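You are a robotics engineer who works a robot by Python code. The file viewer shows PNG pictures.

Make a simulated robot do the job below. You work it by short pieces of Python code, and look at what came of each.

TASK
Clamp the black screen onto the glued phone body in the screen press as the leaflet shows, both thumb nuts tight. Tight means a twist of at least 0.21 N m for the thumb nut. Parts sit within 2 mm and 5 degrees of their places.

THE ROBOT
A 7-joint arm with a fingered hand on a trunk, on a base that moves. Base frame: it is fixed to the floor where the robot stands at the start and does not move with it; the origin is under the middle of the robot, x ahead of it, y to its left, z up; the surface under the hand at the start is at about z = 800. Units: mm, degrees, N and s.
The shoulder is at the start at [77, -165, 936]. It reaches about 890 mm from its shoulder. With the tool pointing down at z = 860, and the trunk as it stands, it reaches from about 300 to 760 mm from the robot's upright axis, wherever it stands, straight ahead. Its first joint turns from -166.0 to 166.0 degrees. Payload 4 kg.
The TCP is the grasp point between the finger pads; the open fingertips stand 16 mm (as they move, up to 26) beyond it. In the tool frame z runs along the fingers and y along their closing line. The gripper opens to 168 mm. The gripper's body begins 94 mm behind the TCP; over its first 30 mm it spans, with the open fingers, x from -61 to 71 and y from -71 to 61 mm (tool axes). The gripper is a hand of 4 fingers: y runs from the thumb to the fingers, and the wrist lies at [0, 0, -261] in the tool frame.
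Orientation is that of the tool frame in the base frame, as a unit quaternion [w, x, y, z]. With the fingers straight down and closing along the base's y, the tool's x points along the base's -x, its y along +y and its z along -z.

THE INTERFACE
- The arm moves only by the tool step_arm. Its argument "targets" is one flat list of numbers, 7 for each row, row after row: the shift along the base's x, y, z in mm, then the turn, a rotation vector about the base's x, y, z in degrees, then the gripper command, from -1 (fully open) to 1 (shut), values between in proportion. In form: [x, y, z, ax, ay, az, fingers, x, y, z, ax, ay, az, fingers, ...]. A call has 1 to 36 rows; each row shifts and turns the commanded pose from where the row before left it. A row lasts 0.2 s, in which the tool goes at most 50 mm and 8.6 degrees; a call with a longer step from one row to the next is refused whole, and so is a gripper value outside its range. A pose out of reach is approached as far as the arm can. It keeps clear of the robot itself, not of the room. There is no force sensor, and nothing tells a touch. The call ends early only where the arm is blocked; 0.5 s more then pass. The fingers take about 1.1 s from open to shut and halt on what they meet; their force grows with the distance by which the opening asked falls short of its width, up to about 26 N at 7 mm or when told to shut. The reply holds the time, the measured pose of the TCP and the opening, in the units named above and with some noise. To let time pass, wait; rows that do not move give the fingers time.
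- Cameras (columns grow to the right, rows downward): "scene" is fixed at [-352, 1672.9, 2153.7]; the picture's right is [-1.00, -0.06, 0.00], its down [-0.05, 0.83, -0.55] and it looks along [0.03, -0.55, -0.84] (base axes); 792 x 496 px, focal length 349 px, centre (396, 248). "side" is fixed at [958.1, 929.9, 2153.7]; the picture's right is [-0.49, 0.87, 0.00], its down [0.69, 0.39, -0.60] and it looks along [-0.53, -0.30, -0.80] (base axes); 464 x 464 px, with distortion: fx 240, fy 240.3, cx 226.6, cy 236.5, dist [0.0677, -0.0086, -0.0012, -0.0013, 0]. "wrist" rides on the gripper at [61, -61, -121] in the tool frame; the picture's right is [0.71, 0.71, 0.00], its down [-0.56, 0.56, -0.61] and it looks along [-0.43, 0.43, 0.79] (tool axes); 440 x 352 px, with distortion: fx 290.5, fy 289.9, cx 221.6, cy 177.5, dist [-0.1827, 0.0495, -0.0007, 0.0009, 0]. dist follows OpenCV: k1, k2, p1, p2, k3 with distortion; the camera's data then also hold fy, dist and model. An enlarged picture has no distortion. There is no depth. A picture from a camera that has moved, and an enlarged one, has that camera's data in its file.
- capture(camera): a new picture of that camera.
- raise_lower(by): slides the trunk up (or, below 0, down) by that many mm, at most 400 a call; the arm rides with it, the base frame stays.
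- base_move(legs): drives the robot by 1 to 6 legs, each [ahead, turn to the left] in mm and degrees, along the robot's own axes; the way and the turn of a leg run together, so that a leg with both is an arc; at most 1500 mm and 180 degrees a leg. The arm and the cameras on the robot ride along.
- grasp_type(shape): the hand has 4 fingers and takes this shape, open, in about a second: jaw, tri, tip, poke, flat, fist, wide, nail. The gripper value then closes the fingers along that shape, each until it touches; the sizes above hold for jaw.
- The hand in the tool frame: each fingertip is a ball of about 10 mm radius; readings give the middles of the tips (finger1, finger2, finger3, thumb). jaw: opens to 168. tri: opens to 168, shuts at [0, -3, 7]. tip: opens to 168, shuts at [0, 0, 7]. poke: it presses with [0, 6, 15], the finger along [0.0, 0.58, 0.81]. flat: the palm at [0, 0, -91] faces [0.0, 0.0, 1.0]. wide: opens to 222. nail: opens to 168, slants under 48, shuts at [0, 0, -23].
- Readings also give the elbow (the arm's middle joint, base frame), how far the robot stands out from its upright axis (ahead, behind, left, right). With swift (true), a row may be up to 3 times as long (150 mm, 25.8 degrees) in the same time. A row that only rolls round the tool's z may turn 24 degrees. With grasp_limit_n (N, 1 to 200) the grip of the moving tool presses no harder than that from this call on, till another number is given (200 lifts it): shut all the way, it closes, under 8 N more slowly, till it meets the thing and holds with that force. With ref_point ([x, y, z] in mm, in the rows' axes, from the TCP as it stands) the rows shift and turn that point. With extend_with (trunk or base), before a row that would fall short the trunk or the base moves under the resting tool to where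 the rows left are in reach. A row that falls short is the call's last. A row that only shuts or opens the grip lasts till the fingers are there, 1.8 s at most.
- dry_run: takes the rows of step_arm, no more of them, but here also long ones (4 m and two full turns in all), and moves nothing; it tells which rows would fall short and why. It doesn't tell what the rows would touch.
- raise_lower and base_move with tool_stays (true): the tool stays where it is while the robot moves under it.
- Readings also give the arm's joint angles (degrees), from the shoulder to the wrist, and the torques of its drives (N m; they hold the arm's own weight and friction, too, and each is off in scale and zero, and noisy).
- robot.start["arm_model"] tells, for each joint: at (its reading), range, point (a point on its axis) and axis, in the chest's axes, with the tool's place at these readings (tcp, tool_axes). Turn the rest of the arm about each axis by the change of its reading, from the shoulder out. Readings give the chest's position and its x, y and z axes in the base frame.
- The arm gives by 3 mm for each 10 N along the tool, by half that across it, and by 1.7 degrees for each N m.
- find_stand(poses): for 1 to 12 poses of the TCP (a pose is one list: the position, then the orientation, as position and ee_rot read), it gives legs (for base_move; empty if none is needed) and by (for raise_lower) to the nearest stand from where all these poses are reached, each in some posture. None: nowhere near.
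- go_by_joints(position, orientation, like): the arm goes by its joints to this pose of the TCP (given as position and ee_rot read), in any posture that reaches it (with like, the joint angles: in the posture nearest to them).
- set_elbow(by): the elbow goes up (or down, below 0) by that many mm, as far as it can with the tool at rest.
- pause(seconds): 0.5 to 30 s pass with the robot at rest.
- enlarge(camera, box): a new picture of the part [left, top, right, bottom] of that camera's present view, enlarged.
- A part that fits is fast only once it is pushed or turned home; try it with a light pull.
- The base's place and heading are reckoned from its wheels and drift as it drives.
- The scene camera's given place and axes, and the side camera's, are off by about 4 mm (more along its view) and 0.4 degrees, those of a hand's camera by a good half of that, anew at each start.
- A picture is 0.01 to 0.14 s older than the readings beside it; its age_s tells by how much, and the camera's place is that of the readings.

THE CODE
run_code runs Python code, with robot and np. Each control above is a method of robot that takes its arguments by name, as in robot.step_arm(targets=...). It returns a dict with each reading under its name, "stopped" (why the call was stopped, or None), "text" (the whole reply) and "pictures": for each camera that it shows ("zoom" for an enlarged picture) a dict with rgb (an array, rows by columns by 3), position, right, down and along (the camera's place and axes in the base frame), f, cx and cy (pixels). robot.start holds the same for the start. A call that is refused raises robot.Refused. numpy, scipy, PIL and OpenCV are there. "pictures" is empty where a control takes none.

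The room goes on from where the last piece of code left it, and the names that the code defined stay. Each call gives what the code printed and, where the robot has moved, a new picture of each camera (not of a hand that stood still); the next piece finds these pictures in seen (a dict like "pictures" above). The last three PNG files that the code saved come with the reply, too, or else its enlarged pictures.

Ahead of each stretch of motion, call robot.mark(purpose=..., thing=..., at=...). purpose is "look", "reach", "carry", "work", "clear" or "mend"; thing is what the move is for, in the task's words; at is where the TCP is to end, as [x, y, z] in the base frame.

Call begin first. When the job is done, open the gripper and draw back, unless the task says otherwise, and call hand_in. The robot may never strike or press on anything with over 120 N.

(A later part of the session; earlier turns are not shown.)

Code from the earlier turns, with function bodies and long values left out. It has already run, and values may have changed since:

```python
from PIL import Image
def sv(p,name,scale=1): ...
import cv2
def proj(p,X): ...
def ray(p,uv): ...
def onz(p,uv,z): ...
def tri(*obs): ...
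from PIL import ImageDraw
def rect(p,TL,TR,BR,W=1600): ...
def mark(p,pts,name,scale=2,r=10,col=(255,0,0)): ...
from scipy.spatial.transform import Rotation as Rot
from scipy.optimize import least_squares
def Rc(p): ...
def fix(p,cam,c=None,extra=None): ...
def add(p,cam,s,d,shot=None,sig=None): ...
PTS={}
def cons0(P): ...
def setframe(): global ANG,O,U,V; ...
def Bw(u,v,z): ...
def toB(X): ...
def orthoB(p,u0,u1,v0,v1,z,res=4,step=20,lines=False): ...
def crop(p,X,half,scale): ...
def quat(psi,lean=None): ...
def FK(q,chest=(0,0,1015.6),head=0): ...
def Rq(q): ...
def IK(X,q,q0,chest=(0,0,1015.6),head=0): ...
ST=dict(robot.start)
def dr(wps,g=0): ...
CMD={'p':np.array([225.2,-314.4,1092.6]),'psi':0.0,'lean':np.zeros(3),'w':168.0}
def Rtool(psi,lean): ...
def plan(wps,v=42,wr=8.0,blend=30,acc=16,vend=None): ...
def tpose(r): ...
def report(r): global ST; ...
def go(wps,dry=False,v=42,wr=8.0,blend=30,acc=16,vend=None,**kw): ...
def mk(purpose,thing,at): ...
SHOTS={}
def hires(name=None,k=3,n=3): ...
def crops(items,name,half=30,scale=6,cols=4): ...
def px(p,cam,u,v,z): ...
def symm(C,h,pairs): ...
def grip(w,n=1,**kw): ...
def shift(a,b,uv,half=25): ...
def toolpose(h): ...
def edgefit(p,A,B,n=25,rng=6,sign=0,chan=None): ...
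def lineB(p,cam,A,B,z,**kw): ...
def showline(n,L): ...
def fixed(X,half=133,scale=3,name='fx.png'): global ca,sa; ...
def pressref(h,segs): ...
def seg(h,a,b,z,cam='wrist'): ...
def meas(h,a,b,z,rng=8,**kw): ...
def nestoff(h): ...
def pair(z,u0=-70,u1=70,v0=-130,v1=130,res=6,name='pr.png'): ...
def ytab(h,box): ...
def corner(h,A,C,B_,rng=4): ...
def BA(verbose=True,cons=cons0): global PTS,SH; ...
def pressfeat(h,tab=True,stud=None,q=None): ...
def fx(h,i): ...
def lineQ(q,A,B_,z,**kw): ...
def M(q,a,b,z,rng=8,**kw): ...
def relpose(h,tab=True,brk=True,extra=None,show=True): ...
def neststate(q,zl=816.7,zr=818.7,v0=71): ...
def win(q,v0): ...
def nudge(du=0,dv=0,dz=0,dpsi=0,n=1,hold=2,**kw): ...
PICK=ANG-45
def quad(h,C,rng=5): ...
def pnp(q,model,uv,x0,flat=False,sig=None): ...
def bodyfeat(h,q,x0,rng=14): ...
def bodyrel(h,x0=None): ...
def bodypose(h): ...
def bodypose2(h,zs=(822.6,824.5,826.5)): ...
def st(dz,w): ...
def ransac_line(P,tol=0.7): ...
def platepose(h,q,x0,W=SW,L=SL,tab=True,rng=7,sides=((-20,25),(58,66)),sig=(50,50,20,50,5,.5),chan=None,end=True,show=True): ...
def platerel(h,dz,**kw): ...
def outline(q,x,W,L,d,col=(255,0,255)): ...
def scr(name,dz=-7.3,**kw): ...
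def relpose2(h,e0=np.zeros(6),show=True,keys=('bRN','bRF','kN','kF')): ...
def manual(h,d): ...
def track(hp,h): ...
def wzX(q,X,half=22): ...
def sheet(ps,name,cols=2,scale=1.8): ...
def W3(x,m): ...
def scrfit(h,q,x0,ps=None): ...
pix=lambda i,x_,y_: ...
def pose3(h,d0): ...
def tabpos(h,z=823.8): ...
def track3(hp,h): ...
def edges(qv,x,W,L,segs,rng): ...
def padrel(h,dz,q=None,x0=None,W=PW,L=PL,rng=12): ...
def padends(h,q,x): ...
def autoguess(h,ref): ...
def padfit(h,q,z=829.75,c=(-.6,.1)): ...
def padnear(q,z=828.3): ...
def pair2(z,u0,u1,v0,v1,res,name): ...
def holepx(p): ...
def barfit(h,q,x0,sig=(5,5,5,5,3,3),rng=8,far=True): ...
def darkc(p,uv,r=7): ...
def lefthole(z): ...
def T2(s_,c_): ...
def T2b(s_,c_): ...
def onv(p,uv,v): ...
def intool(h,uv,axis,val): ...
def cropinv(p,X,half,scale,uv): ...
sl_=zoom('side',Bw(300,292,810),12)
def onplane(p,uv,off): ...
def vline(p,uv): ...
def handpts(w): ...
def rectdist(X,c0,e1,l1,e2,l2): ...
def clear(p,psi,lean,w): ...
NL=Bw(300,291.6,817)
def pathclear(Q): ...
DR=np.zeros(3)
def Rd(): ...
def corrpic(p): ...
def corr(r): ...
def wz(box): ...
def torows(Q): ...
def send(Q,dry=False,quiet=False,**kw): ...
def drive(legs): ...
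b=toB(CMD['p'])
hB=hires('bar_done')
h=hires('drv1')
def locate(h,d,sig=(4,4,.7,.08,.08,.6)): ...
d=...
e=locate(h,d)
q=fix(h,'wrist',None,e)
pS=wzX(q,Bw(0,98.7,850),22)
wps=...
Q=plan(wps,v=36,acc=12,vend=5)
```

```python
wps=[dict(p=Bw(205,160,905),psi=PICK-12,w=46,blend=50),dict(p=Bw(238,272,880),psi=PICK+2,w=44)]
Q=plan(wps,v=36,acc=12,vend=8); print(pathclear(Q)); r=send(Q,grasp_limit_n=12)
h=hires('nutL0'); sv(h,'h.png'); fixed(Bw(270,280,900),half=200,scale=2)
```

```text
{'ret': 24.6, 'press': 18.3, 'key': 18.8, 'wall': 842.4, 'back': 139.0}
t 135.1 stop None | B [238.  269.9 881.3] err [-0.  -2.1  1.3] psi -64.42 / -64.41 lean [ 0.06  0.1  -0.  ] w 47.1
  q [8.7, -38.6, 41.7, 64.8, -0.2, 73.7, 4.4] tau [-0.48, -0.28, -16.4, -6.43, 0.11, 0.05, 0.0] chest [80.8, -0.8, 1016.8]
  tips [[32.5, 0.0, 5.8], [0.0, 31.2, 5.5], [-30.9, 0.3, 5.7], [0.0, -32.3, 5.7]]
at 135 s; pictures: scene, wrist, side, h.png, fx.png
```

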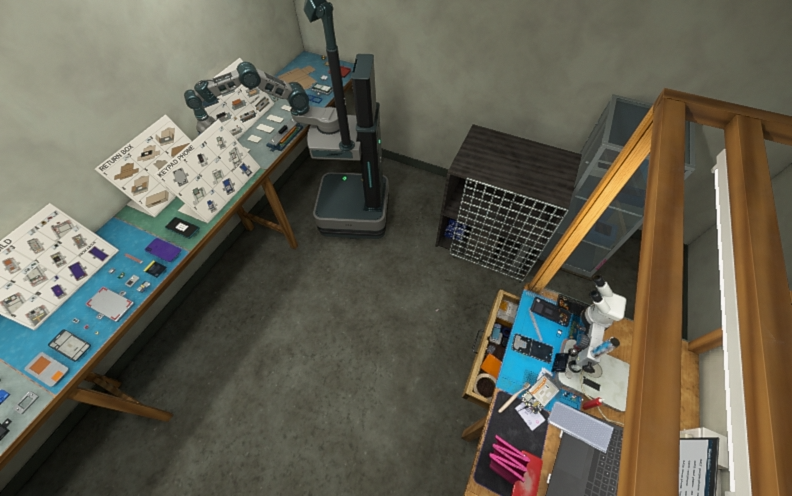

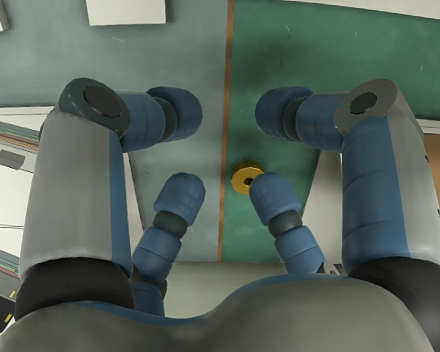

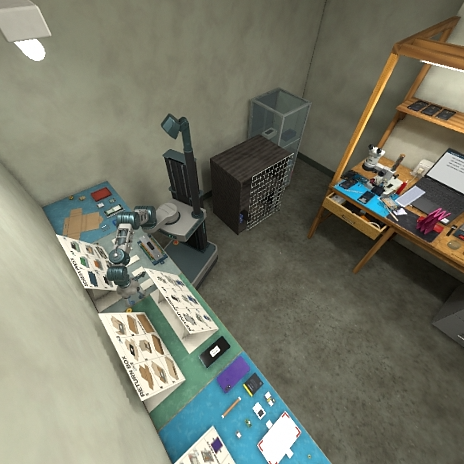

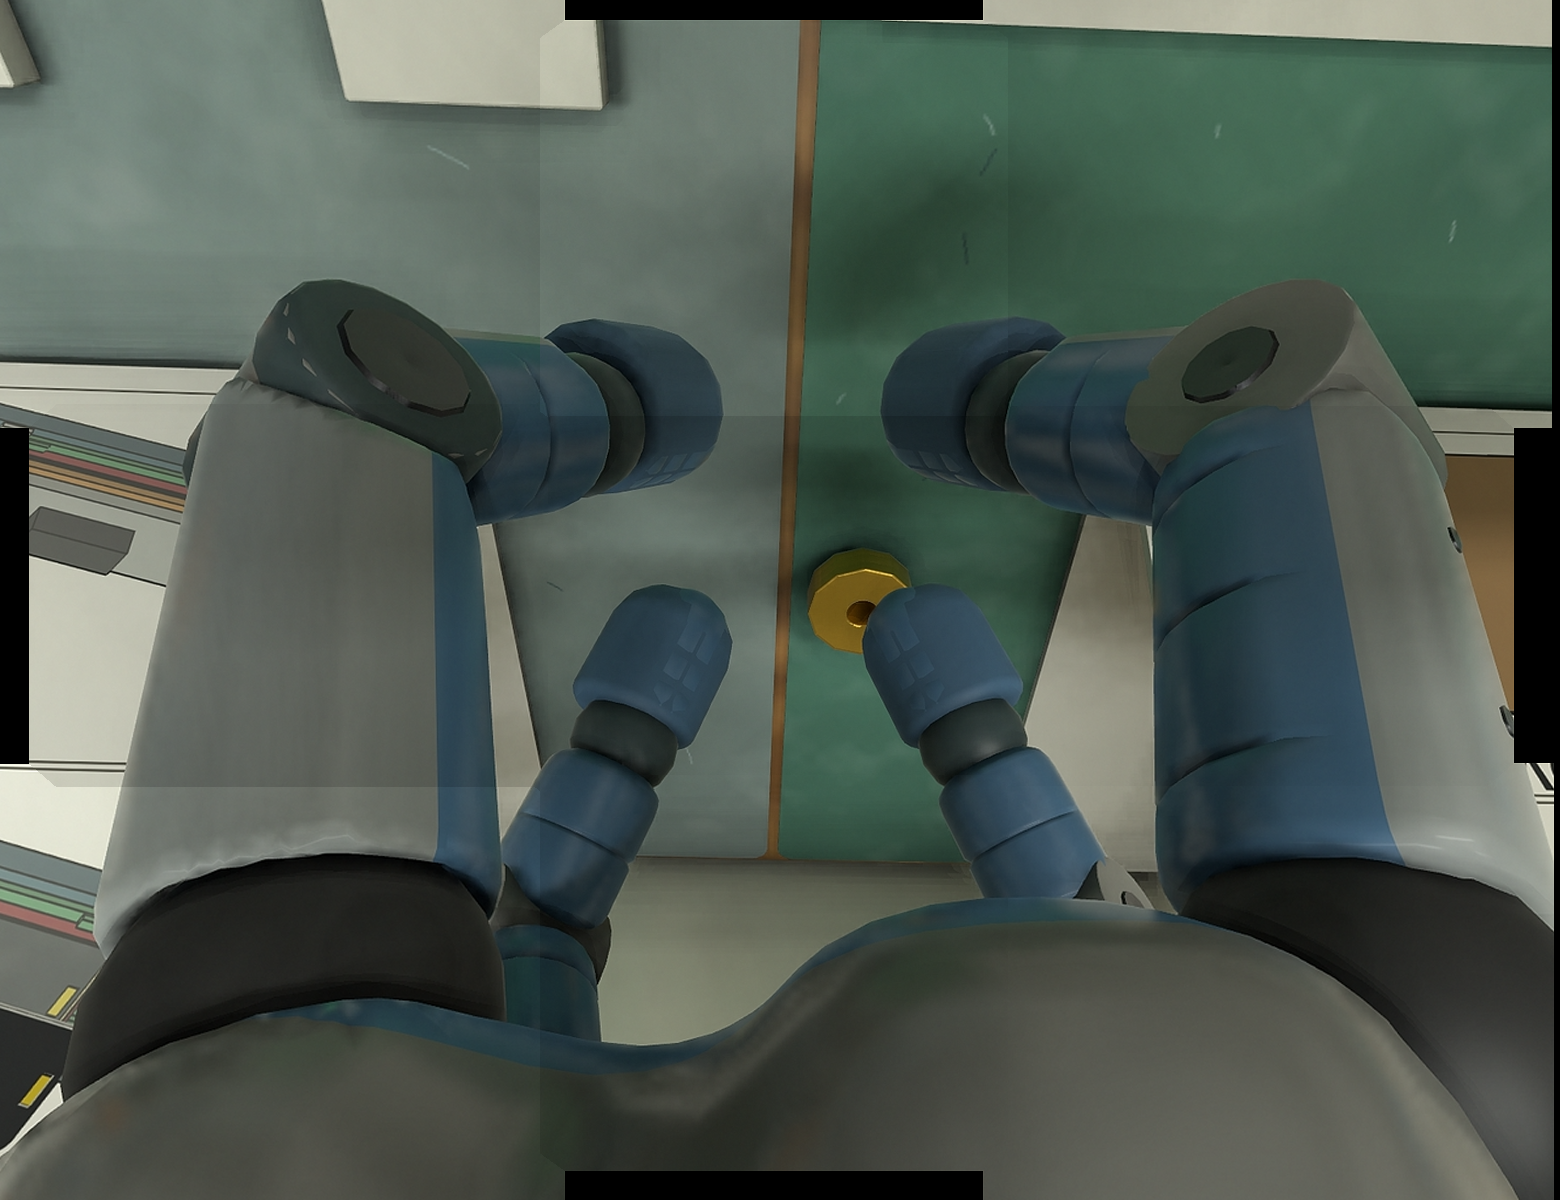

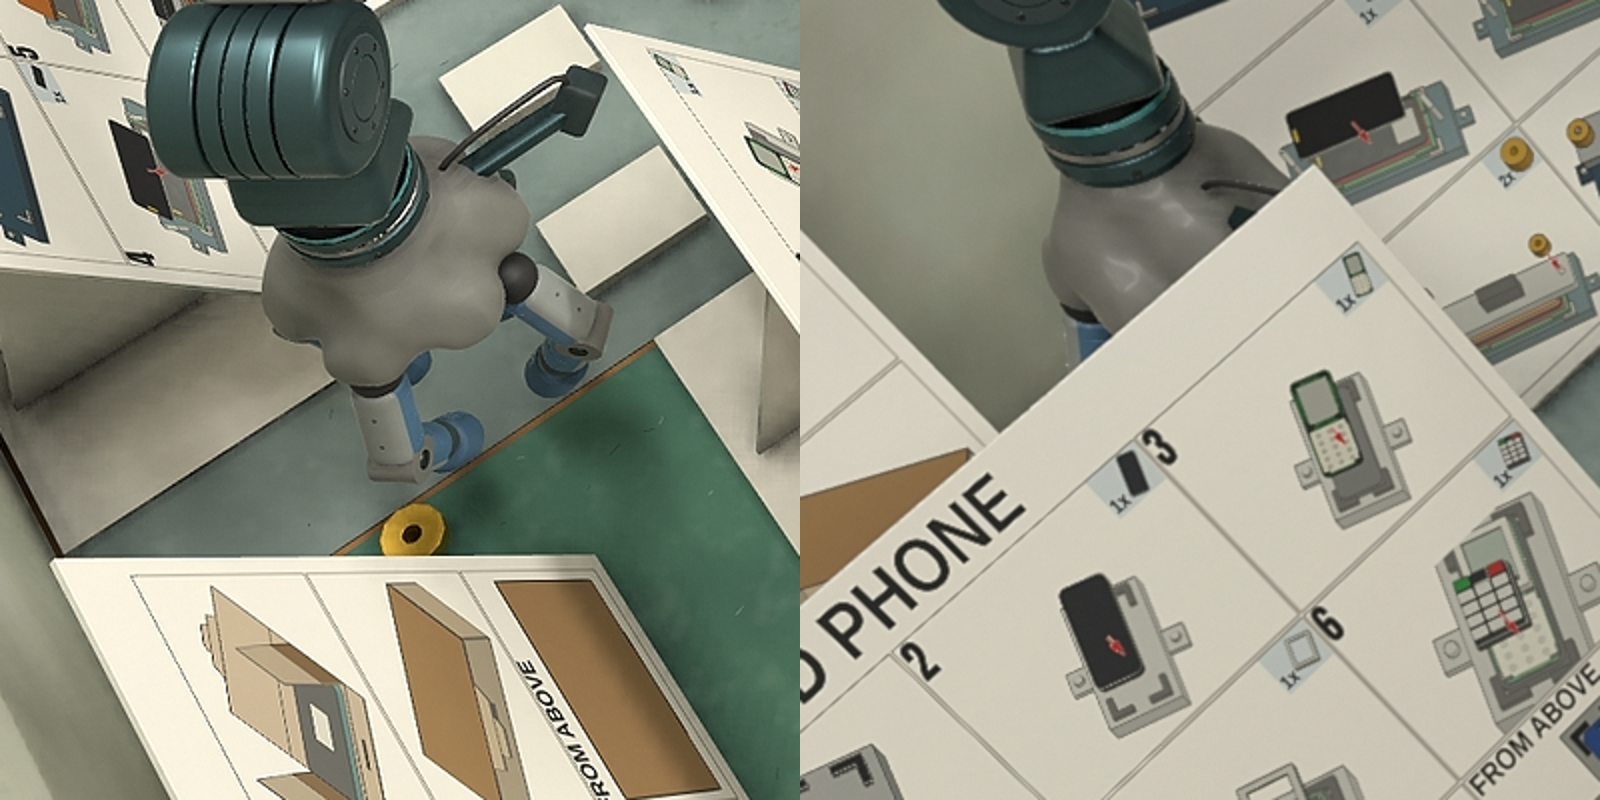

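```python
q=fix(h,'wrist'); print('tool',toB(toolpose(h)[0]).round(1))
X,res=tri((q,(861.5,613.5)),(fix(sl_,'side'),(1468-464-792,233.5))); print('nut top',toB(X).round(1),np.round(res,1))
for uv in[(1085,518),(1026,725),(497,530),(540,760)]: print([toB(onz(q,uv,z)).round(1) for z in(798,800)])
p=wzX(q,X,22); sv(p,'c.png',3)
```

```text
tool [236.  268.3 880. ]
nut top [300.5 290.2 811.3] [0.6 0.6]
[array([276.4, 349.6, 798. ]), array([275.1, 348.7, 800. ])]
[array([356.5, 350.1, 798. ]), array([354.5, 349.3, 800. ])]
[array([285.8, 189.1, 798. ]), array([284.5, 189.8, 800. ])]
[array([378.9, 188.4, 798. ]), array([376.7, 189.2, 800. ])]
at 135 s; pictures: c.png
```

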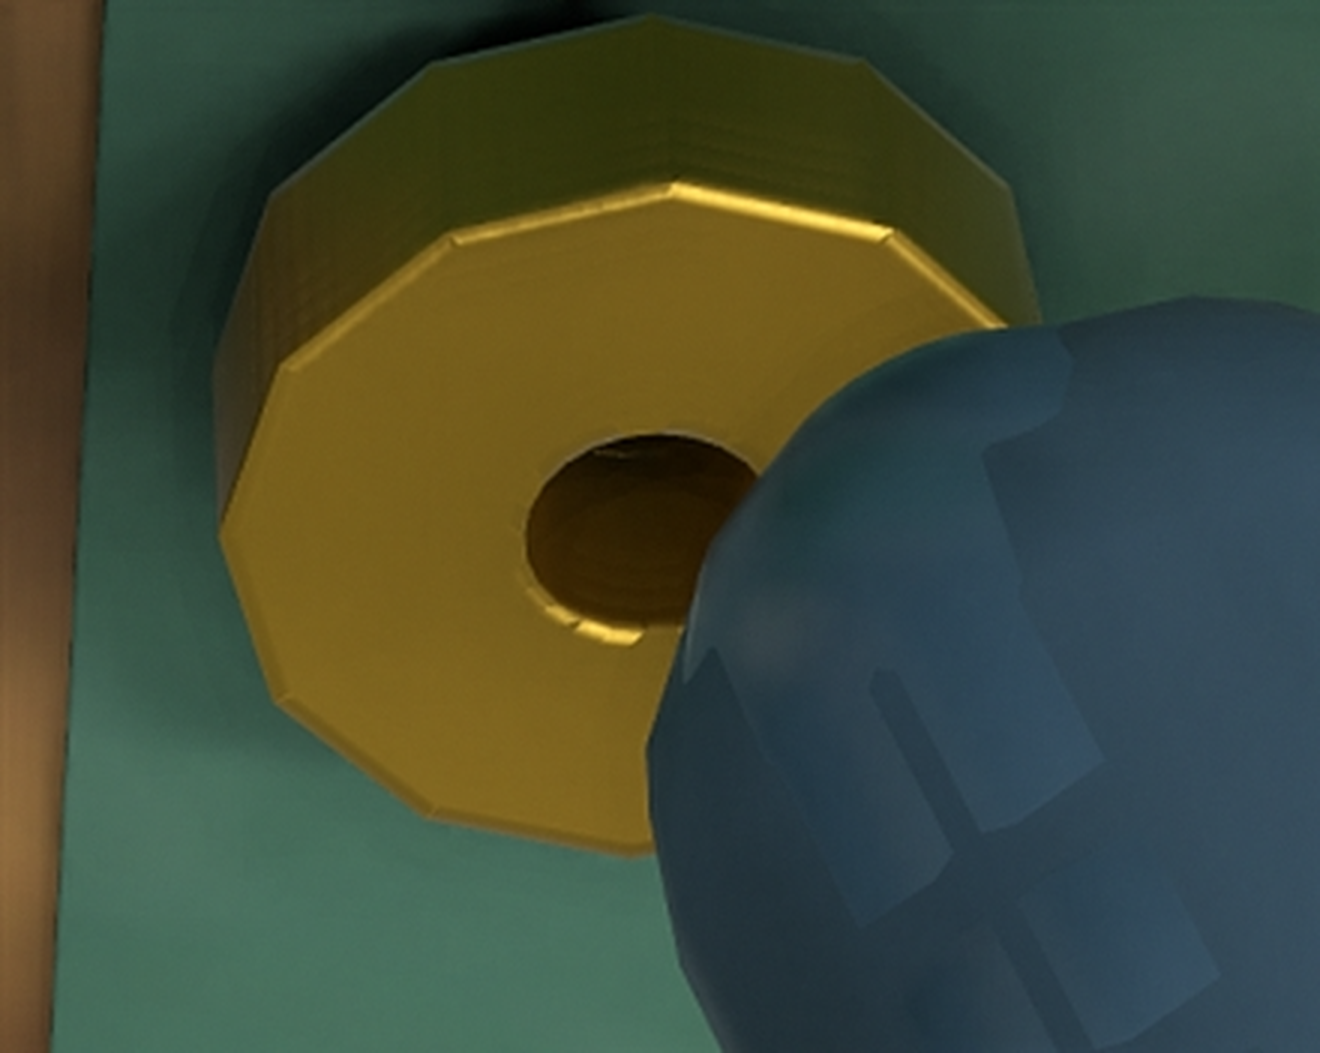

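```python
wps=[dict(p=Bw(292,280,862),blend=20),dict(p=Bw(299.5,290.5,839),psi=PICK+2,w=43)]
Q=plan(wps,v=20,acc=8,vend=4); print(pathclear(Q)); r=send(Q)
h=hires('nutL1'); sv(h,'h.png'); fixed(Bw(290,300,870),half=160,scale=2)
q=fix(h,'wrist'); p=wzX(q,Bw(300,291,811),30); sv(p,'c.png',3)
```

```text
{'ret': 9.7, 'press': 24.2, 'key': 22.6, 'wall': 1084.0, 'back': 77.5}
t 137.0 stop None | B [299.8 287.5 839.4] err [ 0.3 -3.   0.4] psi -64.42 / -64.41 lean [-0.1   0.06 -0.  ] w 43.7
  q [0.0, -23.6, 57.8, 44.6, -0.2, 77.6, -1.9] tau [0.24, -0.44, -18.82, -6.22, 0.13, 0.01, -0.08] chest [80.9, -0.8, 1016.8]
  tips [[29.7, 0.1, 6.0], [0.4, 29.8, 6.7], [-29.5, 0.8, 6.7], [-1.1, -30.3, 7.3]]
at 137 s; pictures: scene, wrist, side, h.png, fx.png, c.png
```

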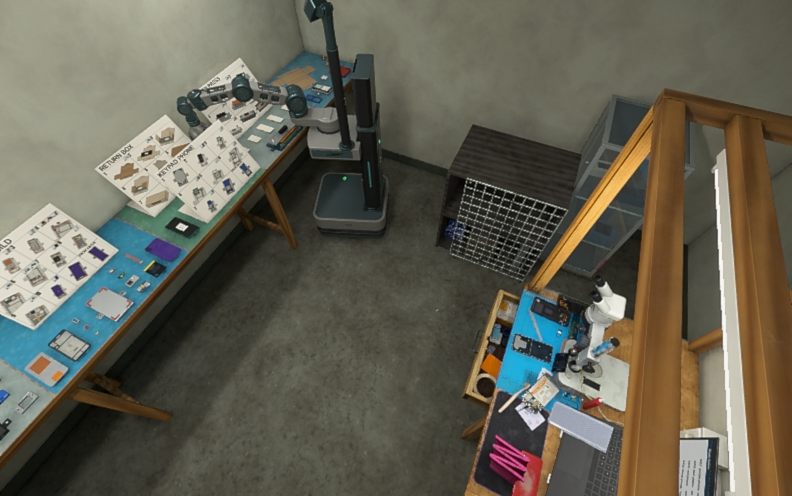

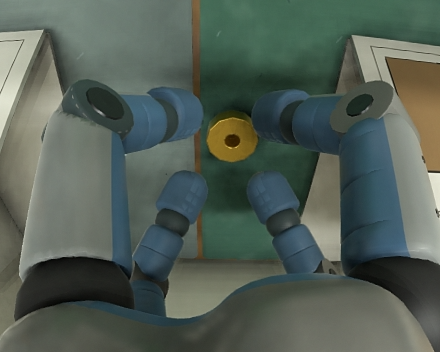

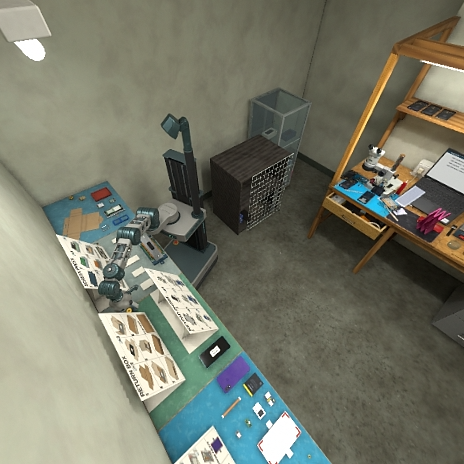

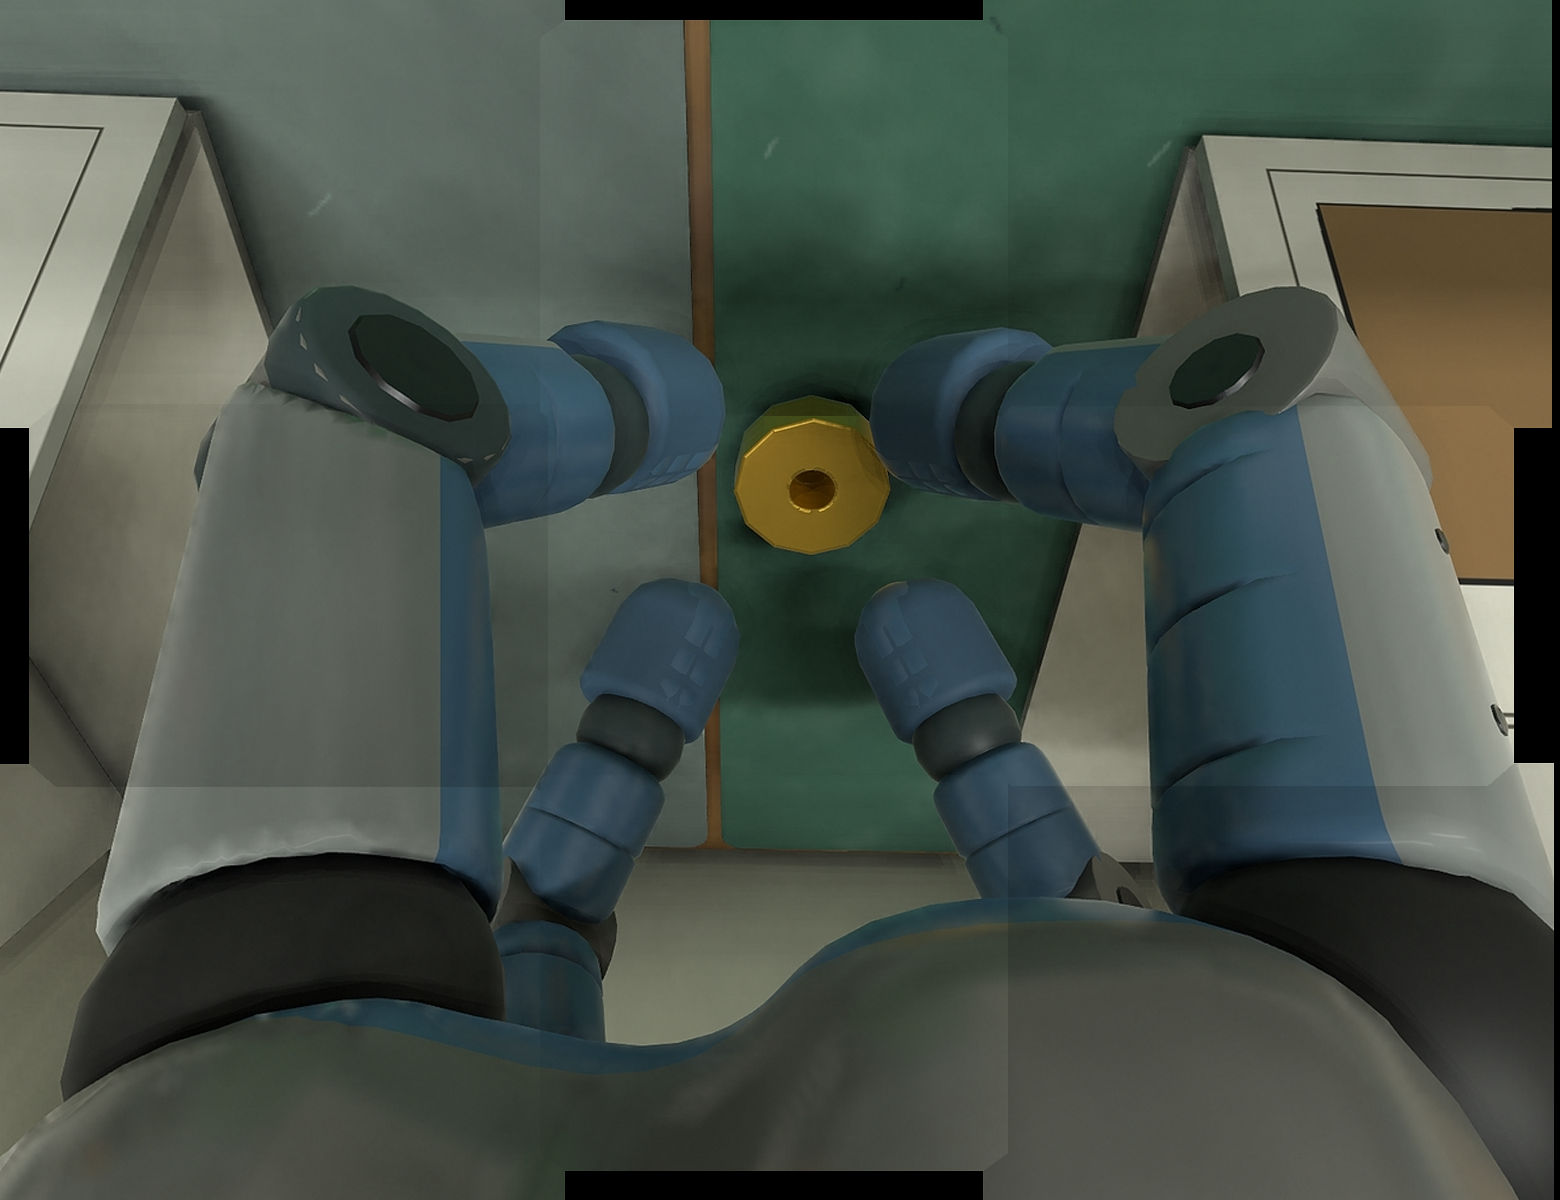

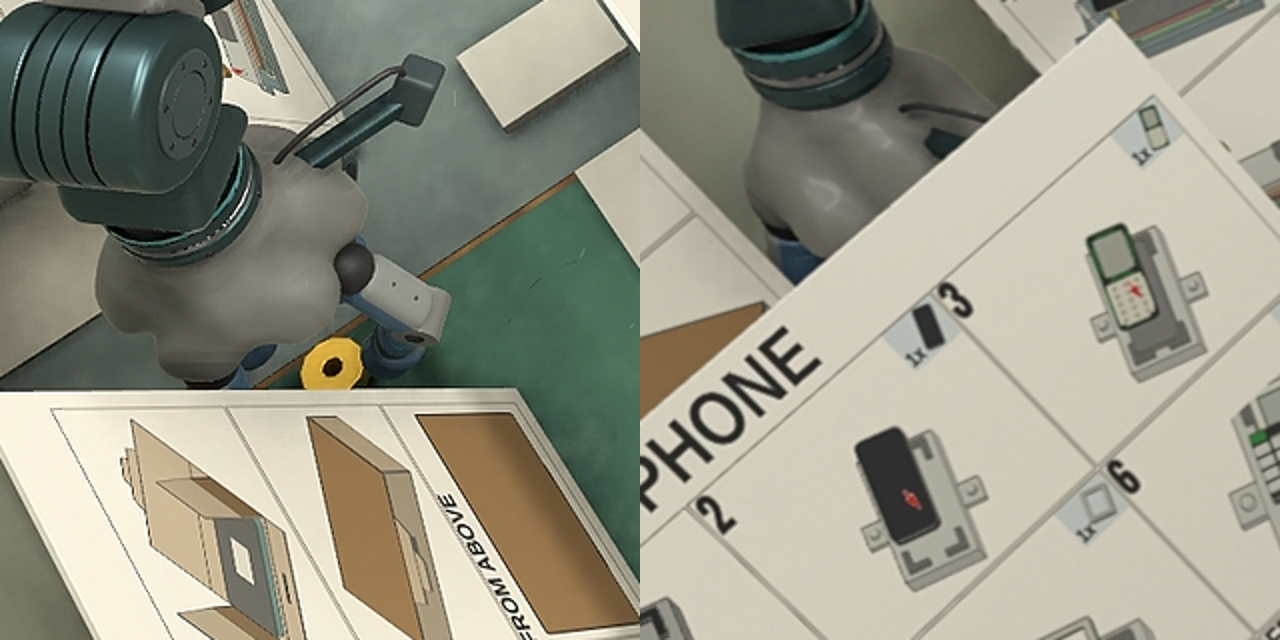

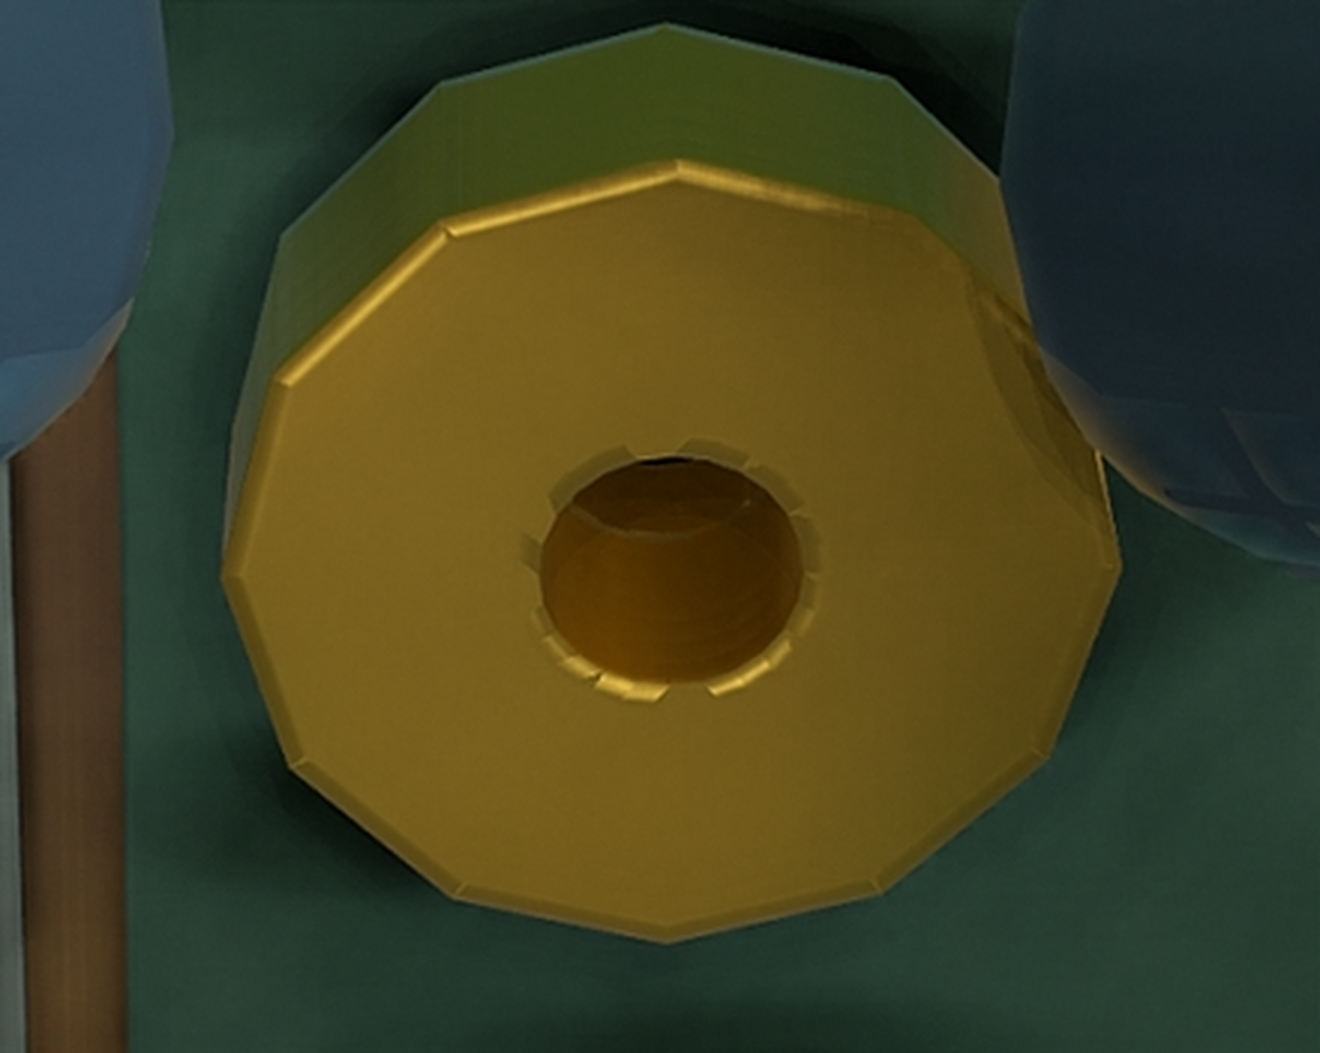

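```python
tp=toB(toolpose(h)[0]); print('tool',tp.round(2))
VV=np.array([(678,160),(444,224),(274,381),(221,578),(289,768),(455,899),(666,944),(883,895),(1049,757),(1122,570)])/3
for z in(810.5,811.5,812.5):
    P=np.array([toB(onz(p,uv,z))[:2] for uv in VV]); A=np.c_[2*P,np.ones(len(P))]; s=np.linalg.lstsq(A,(P**2).sum(1),rcond=None)[0]; c_=s[:2]; R_=np.linalg.norm(P-c_,axis=1)
    ang=np.degrees(np.arctan2(*(P-c_).T[::-1])); print(z,c_.round(2),R_.mean().round(2),R_.std().round(2),((ang+15)%30-15).mean().round(1),'hole',np.linalg.norm(onz(p,(540/3,570/3),z)-onz(p,(803/3,566/3),z)).round(2))
for z in(797,799,801,803): print(z,[np.linalg.norm(toB(onz(p,np.array(uv)/3,z))[:2]-[300.3,290.3]).round(1) for uv in[(665,22),(440,83),(281,236),(892,77)]])
print('leaflet foot',toB(onz(q,(1202,135),803)).round(1),'plate edge',toB(onz(q,(1040,660),798)).round(1))
X2,res=tri((q,(812.3,489.5)),(fix(SHOTS['nutL0'],'wrist'),(861.5,613.5))); print(toB(X2).round(1),res)
```

```text
tool [299.8  288.37 837.63]
810.5 [301.89 291.59] 15.12 0.05 2.6 hole 8.84
811.5 [301.3  291.52] 15.02 0.05 2.6 hole 8.78
812.5 [300.71 291.46] 14.92 0.05 2.6 hole 8.72
797 [np.float64(12.2), np.float64(11.9), np.float64(12.8), np.float64(13.5)]
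799 [np.float64(13.1), np.float64(12.6), np.float64(13.1), np.float64(14.1)]
801 [np.float64(14.0), np.float64(13.4), np.float64(13.5), np.float64(14.7)]
803 [np.float64(14.9), np.float64(14.3), np.float64(13.9), np.float64(15.4)]
leaflet foot [239.7 349.9 803. ] plate edge [355.  350.6 798. ]
[303.8 291.1 807.4] [0.733621035268246, 0.7336210352682644]
at 137 s; pictures: none, as the robot has not moved
```

```python
b=toB(CMD['p'])
r=go([dict(p=Bw(b[0]+1.4,b[1]+2.9,b[2]-7),psi=CMD['psi']+.5,blend=4),dict(p=Bw(b[0]+1.4,b[1]+2.9,b[2]-19.8),psi=CMD['psi']+1.5)],v=7,acc=4,vend=2.5)
h=hires('nutL2'); q=fix(h,'wrist'); tp=toB(toolpose(h)[0]); print('tool',tp.round(2))
def nutfit(q,c0,show=True,half=34,name='c.png',tilt=False):
    """top face of the nut: centre (bench) and corner angle, from the rim of its hole and its visible outline"""
    p=wzX(q,Bw(*c0),half); rgb=p['rgb'].astype(np.float32); gold=(rgb[...,0]+rgb[...,1])/2-rgb[...,2]
    return p
p=wzX(q,Bw(301,291.5,811),34); sv(p,'c.png',3); sv(h,'h.png',.7)
```

```text
t 138.2 stop None | B [300.9 290.3 818.9] err [-0.  -3.1 -0.3] psi -63.18 / -62.91 lean [-0.1   0.06  0.  ] w 43.4
  q [-0.2, -23.4, 59.9, 44.5, -0.1, 75.7, -3.1] tau [0.38, -0.5, -19.18, -6.16, 0.12, 0.01, -0.06] chest [80.9, -0.7, 1016.8]
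  tips [[31.1, 0.2, 7.8], [0.1, 31.2, 6.3], [-30.6, 0.2, 6.9], [-1.1, -30.3, 7.3]]
tool [300.52 289.92 818.42]
at 138 s; pictures: scene, wrist, side, c.png, h.png
```

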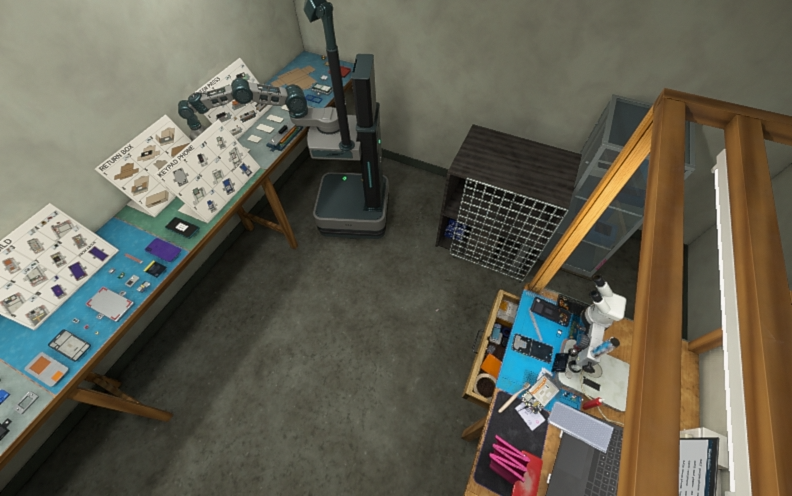

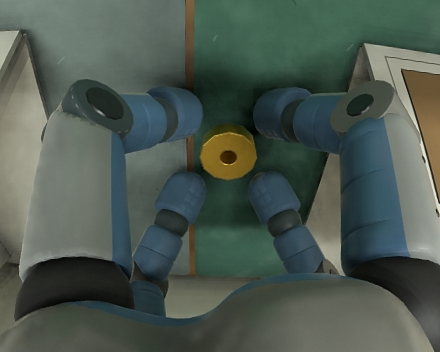

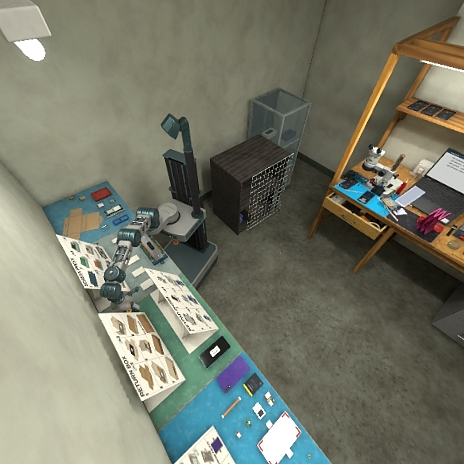

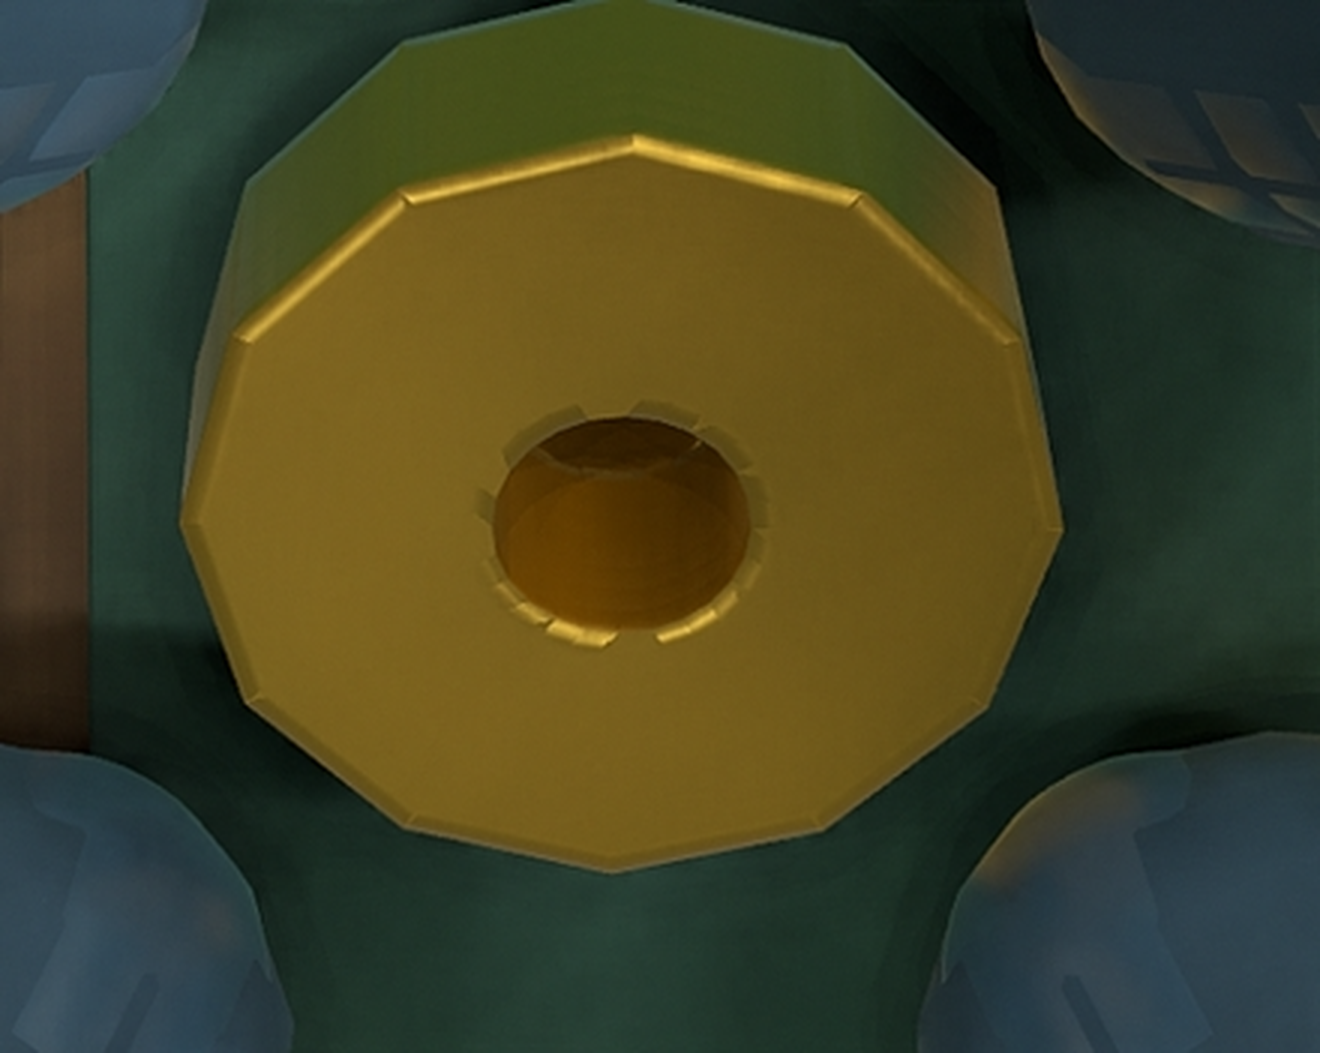

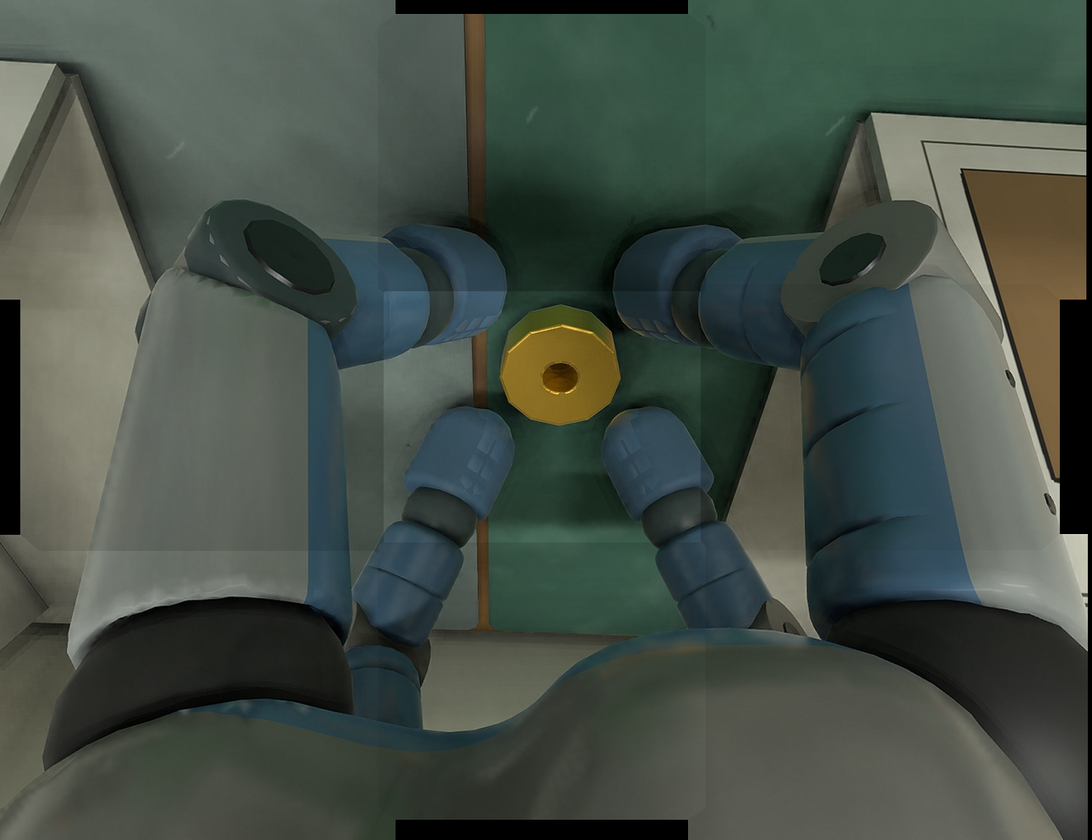

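```python
def nutfit(q,c0,half=36,sigt=2.,name='c.png',p=None,sigz=3):
    p=p or wzX(q,Bw(*c0)+[0,0,2],half); img=cv2.GaussianBlur(p['rgb'].astype(np.float32),(0,0),1.0)
    gx=cv2.Sobel(img,cv2.CV_32F,1,0,ksize=3); gy=cv2.Sobel(img,cv2.CV_32F,0,1,ksize=3)
    an=np.radians(np.arange(13)*30); Vx=15*np.c_[np.cos(an),np.sin(an),0*an]; Mp=[];Mt=[]
    for i in range(12):
        for t in np.linspace(.15,.85,5): Mp.append(Vx[i]+(Vx[i+1]-Vx[i])*t-[0,0,.15]); Mt.append(Vx[i+1]-Vx[i])
    for a in np.radians(np.arange(0,360,15)): Mp.append([4.4*np.cos(a),4.4*np.sin(a),-.2]); Mt.append([-np.sin(a),np.cos(a),0])
    Mp=np.array(Mp); Mt=np.array(Mt); Mt=Mt/np.linalg.norm(Mt,axis=1)[:,None]
    def pn(x):
        A=proj(p,W3(x,Mp)); T=proj(p,W3(x,Mp+.1*Mt))-A; T/=np.linalg.norm(T,axis=1)[:,None]; return A,np.c_[-T[:,1],T[:,0]]
    def samp(P,N):
        xy=(P-.5).astype(np.float32); a=cv2.remap(gx,xy[None,:,0],xy[None,:,1],cv2.INTER_LINEAR)[0]; b=cv2.remap(gy,xy[None,:,0],xy[None,:,1],cv2.INTER_LINEAR)[0]
        return np.linalg.norm(a*N[:,:1]+b*N[:,1:],axis=1)
    best=(-1,None)
    for dz in np.arange(-sigz,sigz+.1,1.):
        for du in np.arange(-3,3.1,.5):
            for dv in np.arange(-3,3.1,.5):
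                for yaw in range(0,30,5):
                    x=np.array([c0[0]+du,c0[1]+dv,c0[2]+dz,yaw,0,0]); A,N=pn(x); s=np.sqrt(samp(A,N)).sum()
                    if s>best[0]: best=(s,x)
    x=best[1]; x0=np.r_[c0,x[3],0,0]
    for rng in(6,4,2.5):
        A,N=pn(x); ss=np.arange(-rng,rng+.01,.25); G=np.array([samp(A+N*s,N) for s in ss]); k=G.argmax(0); P=A+N*ss[k][:,None]; ok=(G.max(0)>25)&(k>0)&(k<len(ss)-1)
        f=lambda y: np.r_[(((proj(p,W3(y,Mp))-P)*N).sum(1))[ok]/.7,(y-x0)/[10,10,sigz*2,50,sigt,sigt]]
        s=least_squares(f,x,loss='cauchy'); x=s.x
    im=Image.fromarray(p['rgb']).resize((1100,880),Image.BICUBIC); d=ImageDraw.Draw(im)
    for a in proj(p,W3(x,Mp))*2.5: d.ellipse([a[0]-1.5,a[1]-1.5,a[0]+1.5,a[1]+1.5],fill=(255,0,255))
    if name: im.save(name)
    n=Rot.from_euler('ZYX',x[3:],degrees=True).apply([0,0,1])
    print('nut top',x[:3].round(2),'corner at',round((x[3]+15)%30-15,1),'axis tilt u,v',np.degrees(n[:2]).round(1),'n',ok.sum(),'rms',np.sqrt(np.median(s.fun[:-6]**2)).round(2)); return x
x=nutfit(q,[tp[0],tp[1],tp[2]-6.5]); print('rel',(x[:3]-tp).round(2))
```

```text
nut top [300.37 290.29 812.15] corner at 2.5 axis tilt u,v [0.6 0.4] n 83 rms 0.42
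rel [-0.14  0.37 -6.27]
at 138 s; pictures: c.png
```

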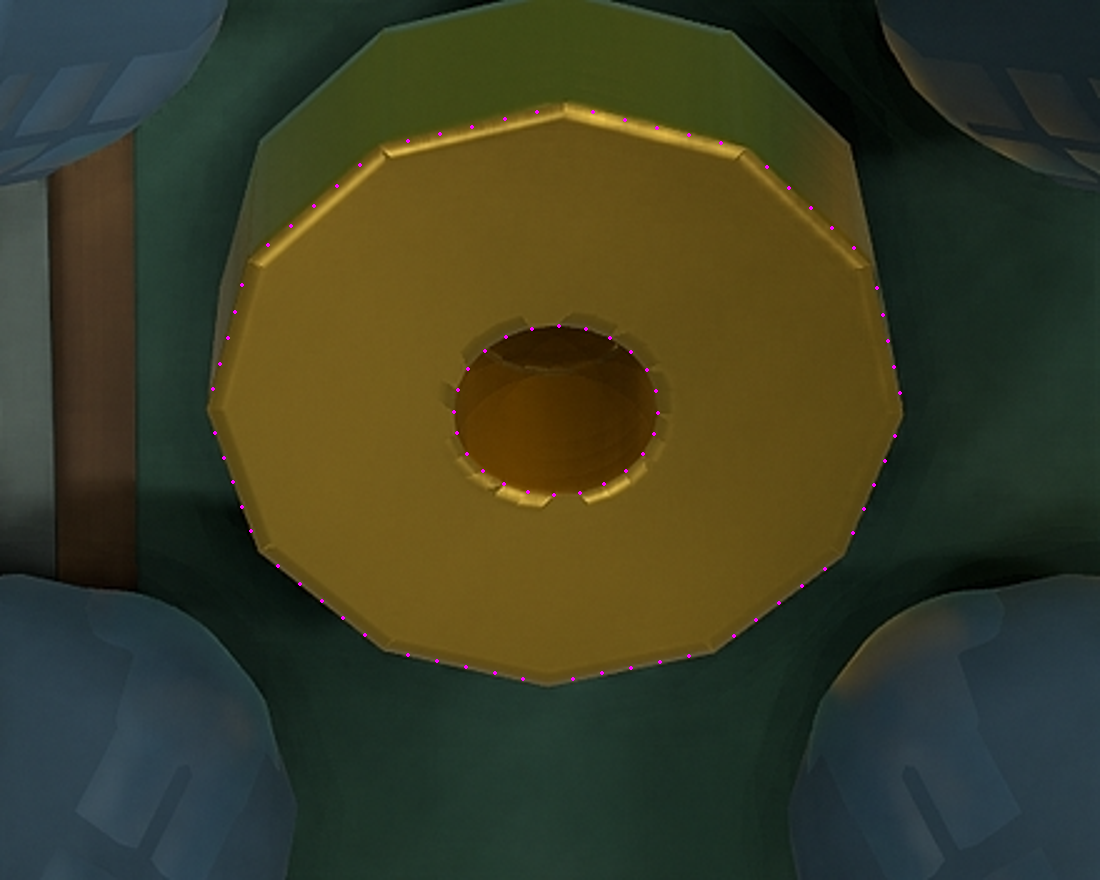

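```python
nudge(dz=-0.9,n=1,hold=0,quiet=True)
grip(24,n=4,grasp_limit_n=12)
mk('carry','thumb nut',Bw(0,98.7,876))
nudge(dz=8,dv=-1,n=2,hold=0)
h=hires('nutL3'); q=fix(h,'wrist'); tp=toB(toolpose(h)[0]); x=nutfit(q,[tp[0],tp[1],tp[2]-5],sigt=4); print('rel',(x[:3]-tp).round(2)); sv(h,'h.png',.7)
```

```text
t 140.2 stop None | B [302.5 290.6 818.3] err [ 1.6 -2.8 -0. ] psi -63.18 / -62.91 lean [-0.1   0.06  0.  ] w 27.4
  q [-0.2, -23.4, 59.9, 44.6, -0.1, 75.5, -3.1] tau [-0.06, -0.12, -19.25, -6.66, 0.04, 0.11, -0.03] chest [81.0, -0.7, 1016.8]
  tips [[21.4, 0.3, 6.4], [-0.2, 19.8, 6.0], [-20.5, 0.1, 4.4], [0.3, -21.4, 6.0]]
t 141.1 stop None | B [301.2 289.9 826.4] err [ 0.3 -2.5  0.1] psi -63.18 / -62.91 lean [0. 0. 0.] w 27.4
  q [1.0, -25.0, 59.6, 43.5, -0.1, 76.9, -2.9] tau [-0.11, 0.28, -18.83, -6.93, -0.08, 0.2, 0.03] chest [80.4, 0.6, 1014.3]
  tips [[21.4, 0.3, 6.4], [-0.2, 19.8, 6.0], [-20.5, 0.1, 4.4], [0.3, -21.4, 6.0]]
nut top [300.39 290.08 821.26] corner at 4.8 axis tilt u,v [1.5 0.6] n 62 rms 0.44
rel [-0.02  0.1  -4.61]
at 141 s; pictures: scene, wrist, side, c.png, h.png
```

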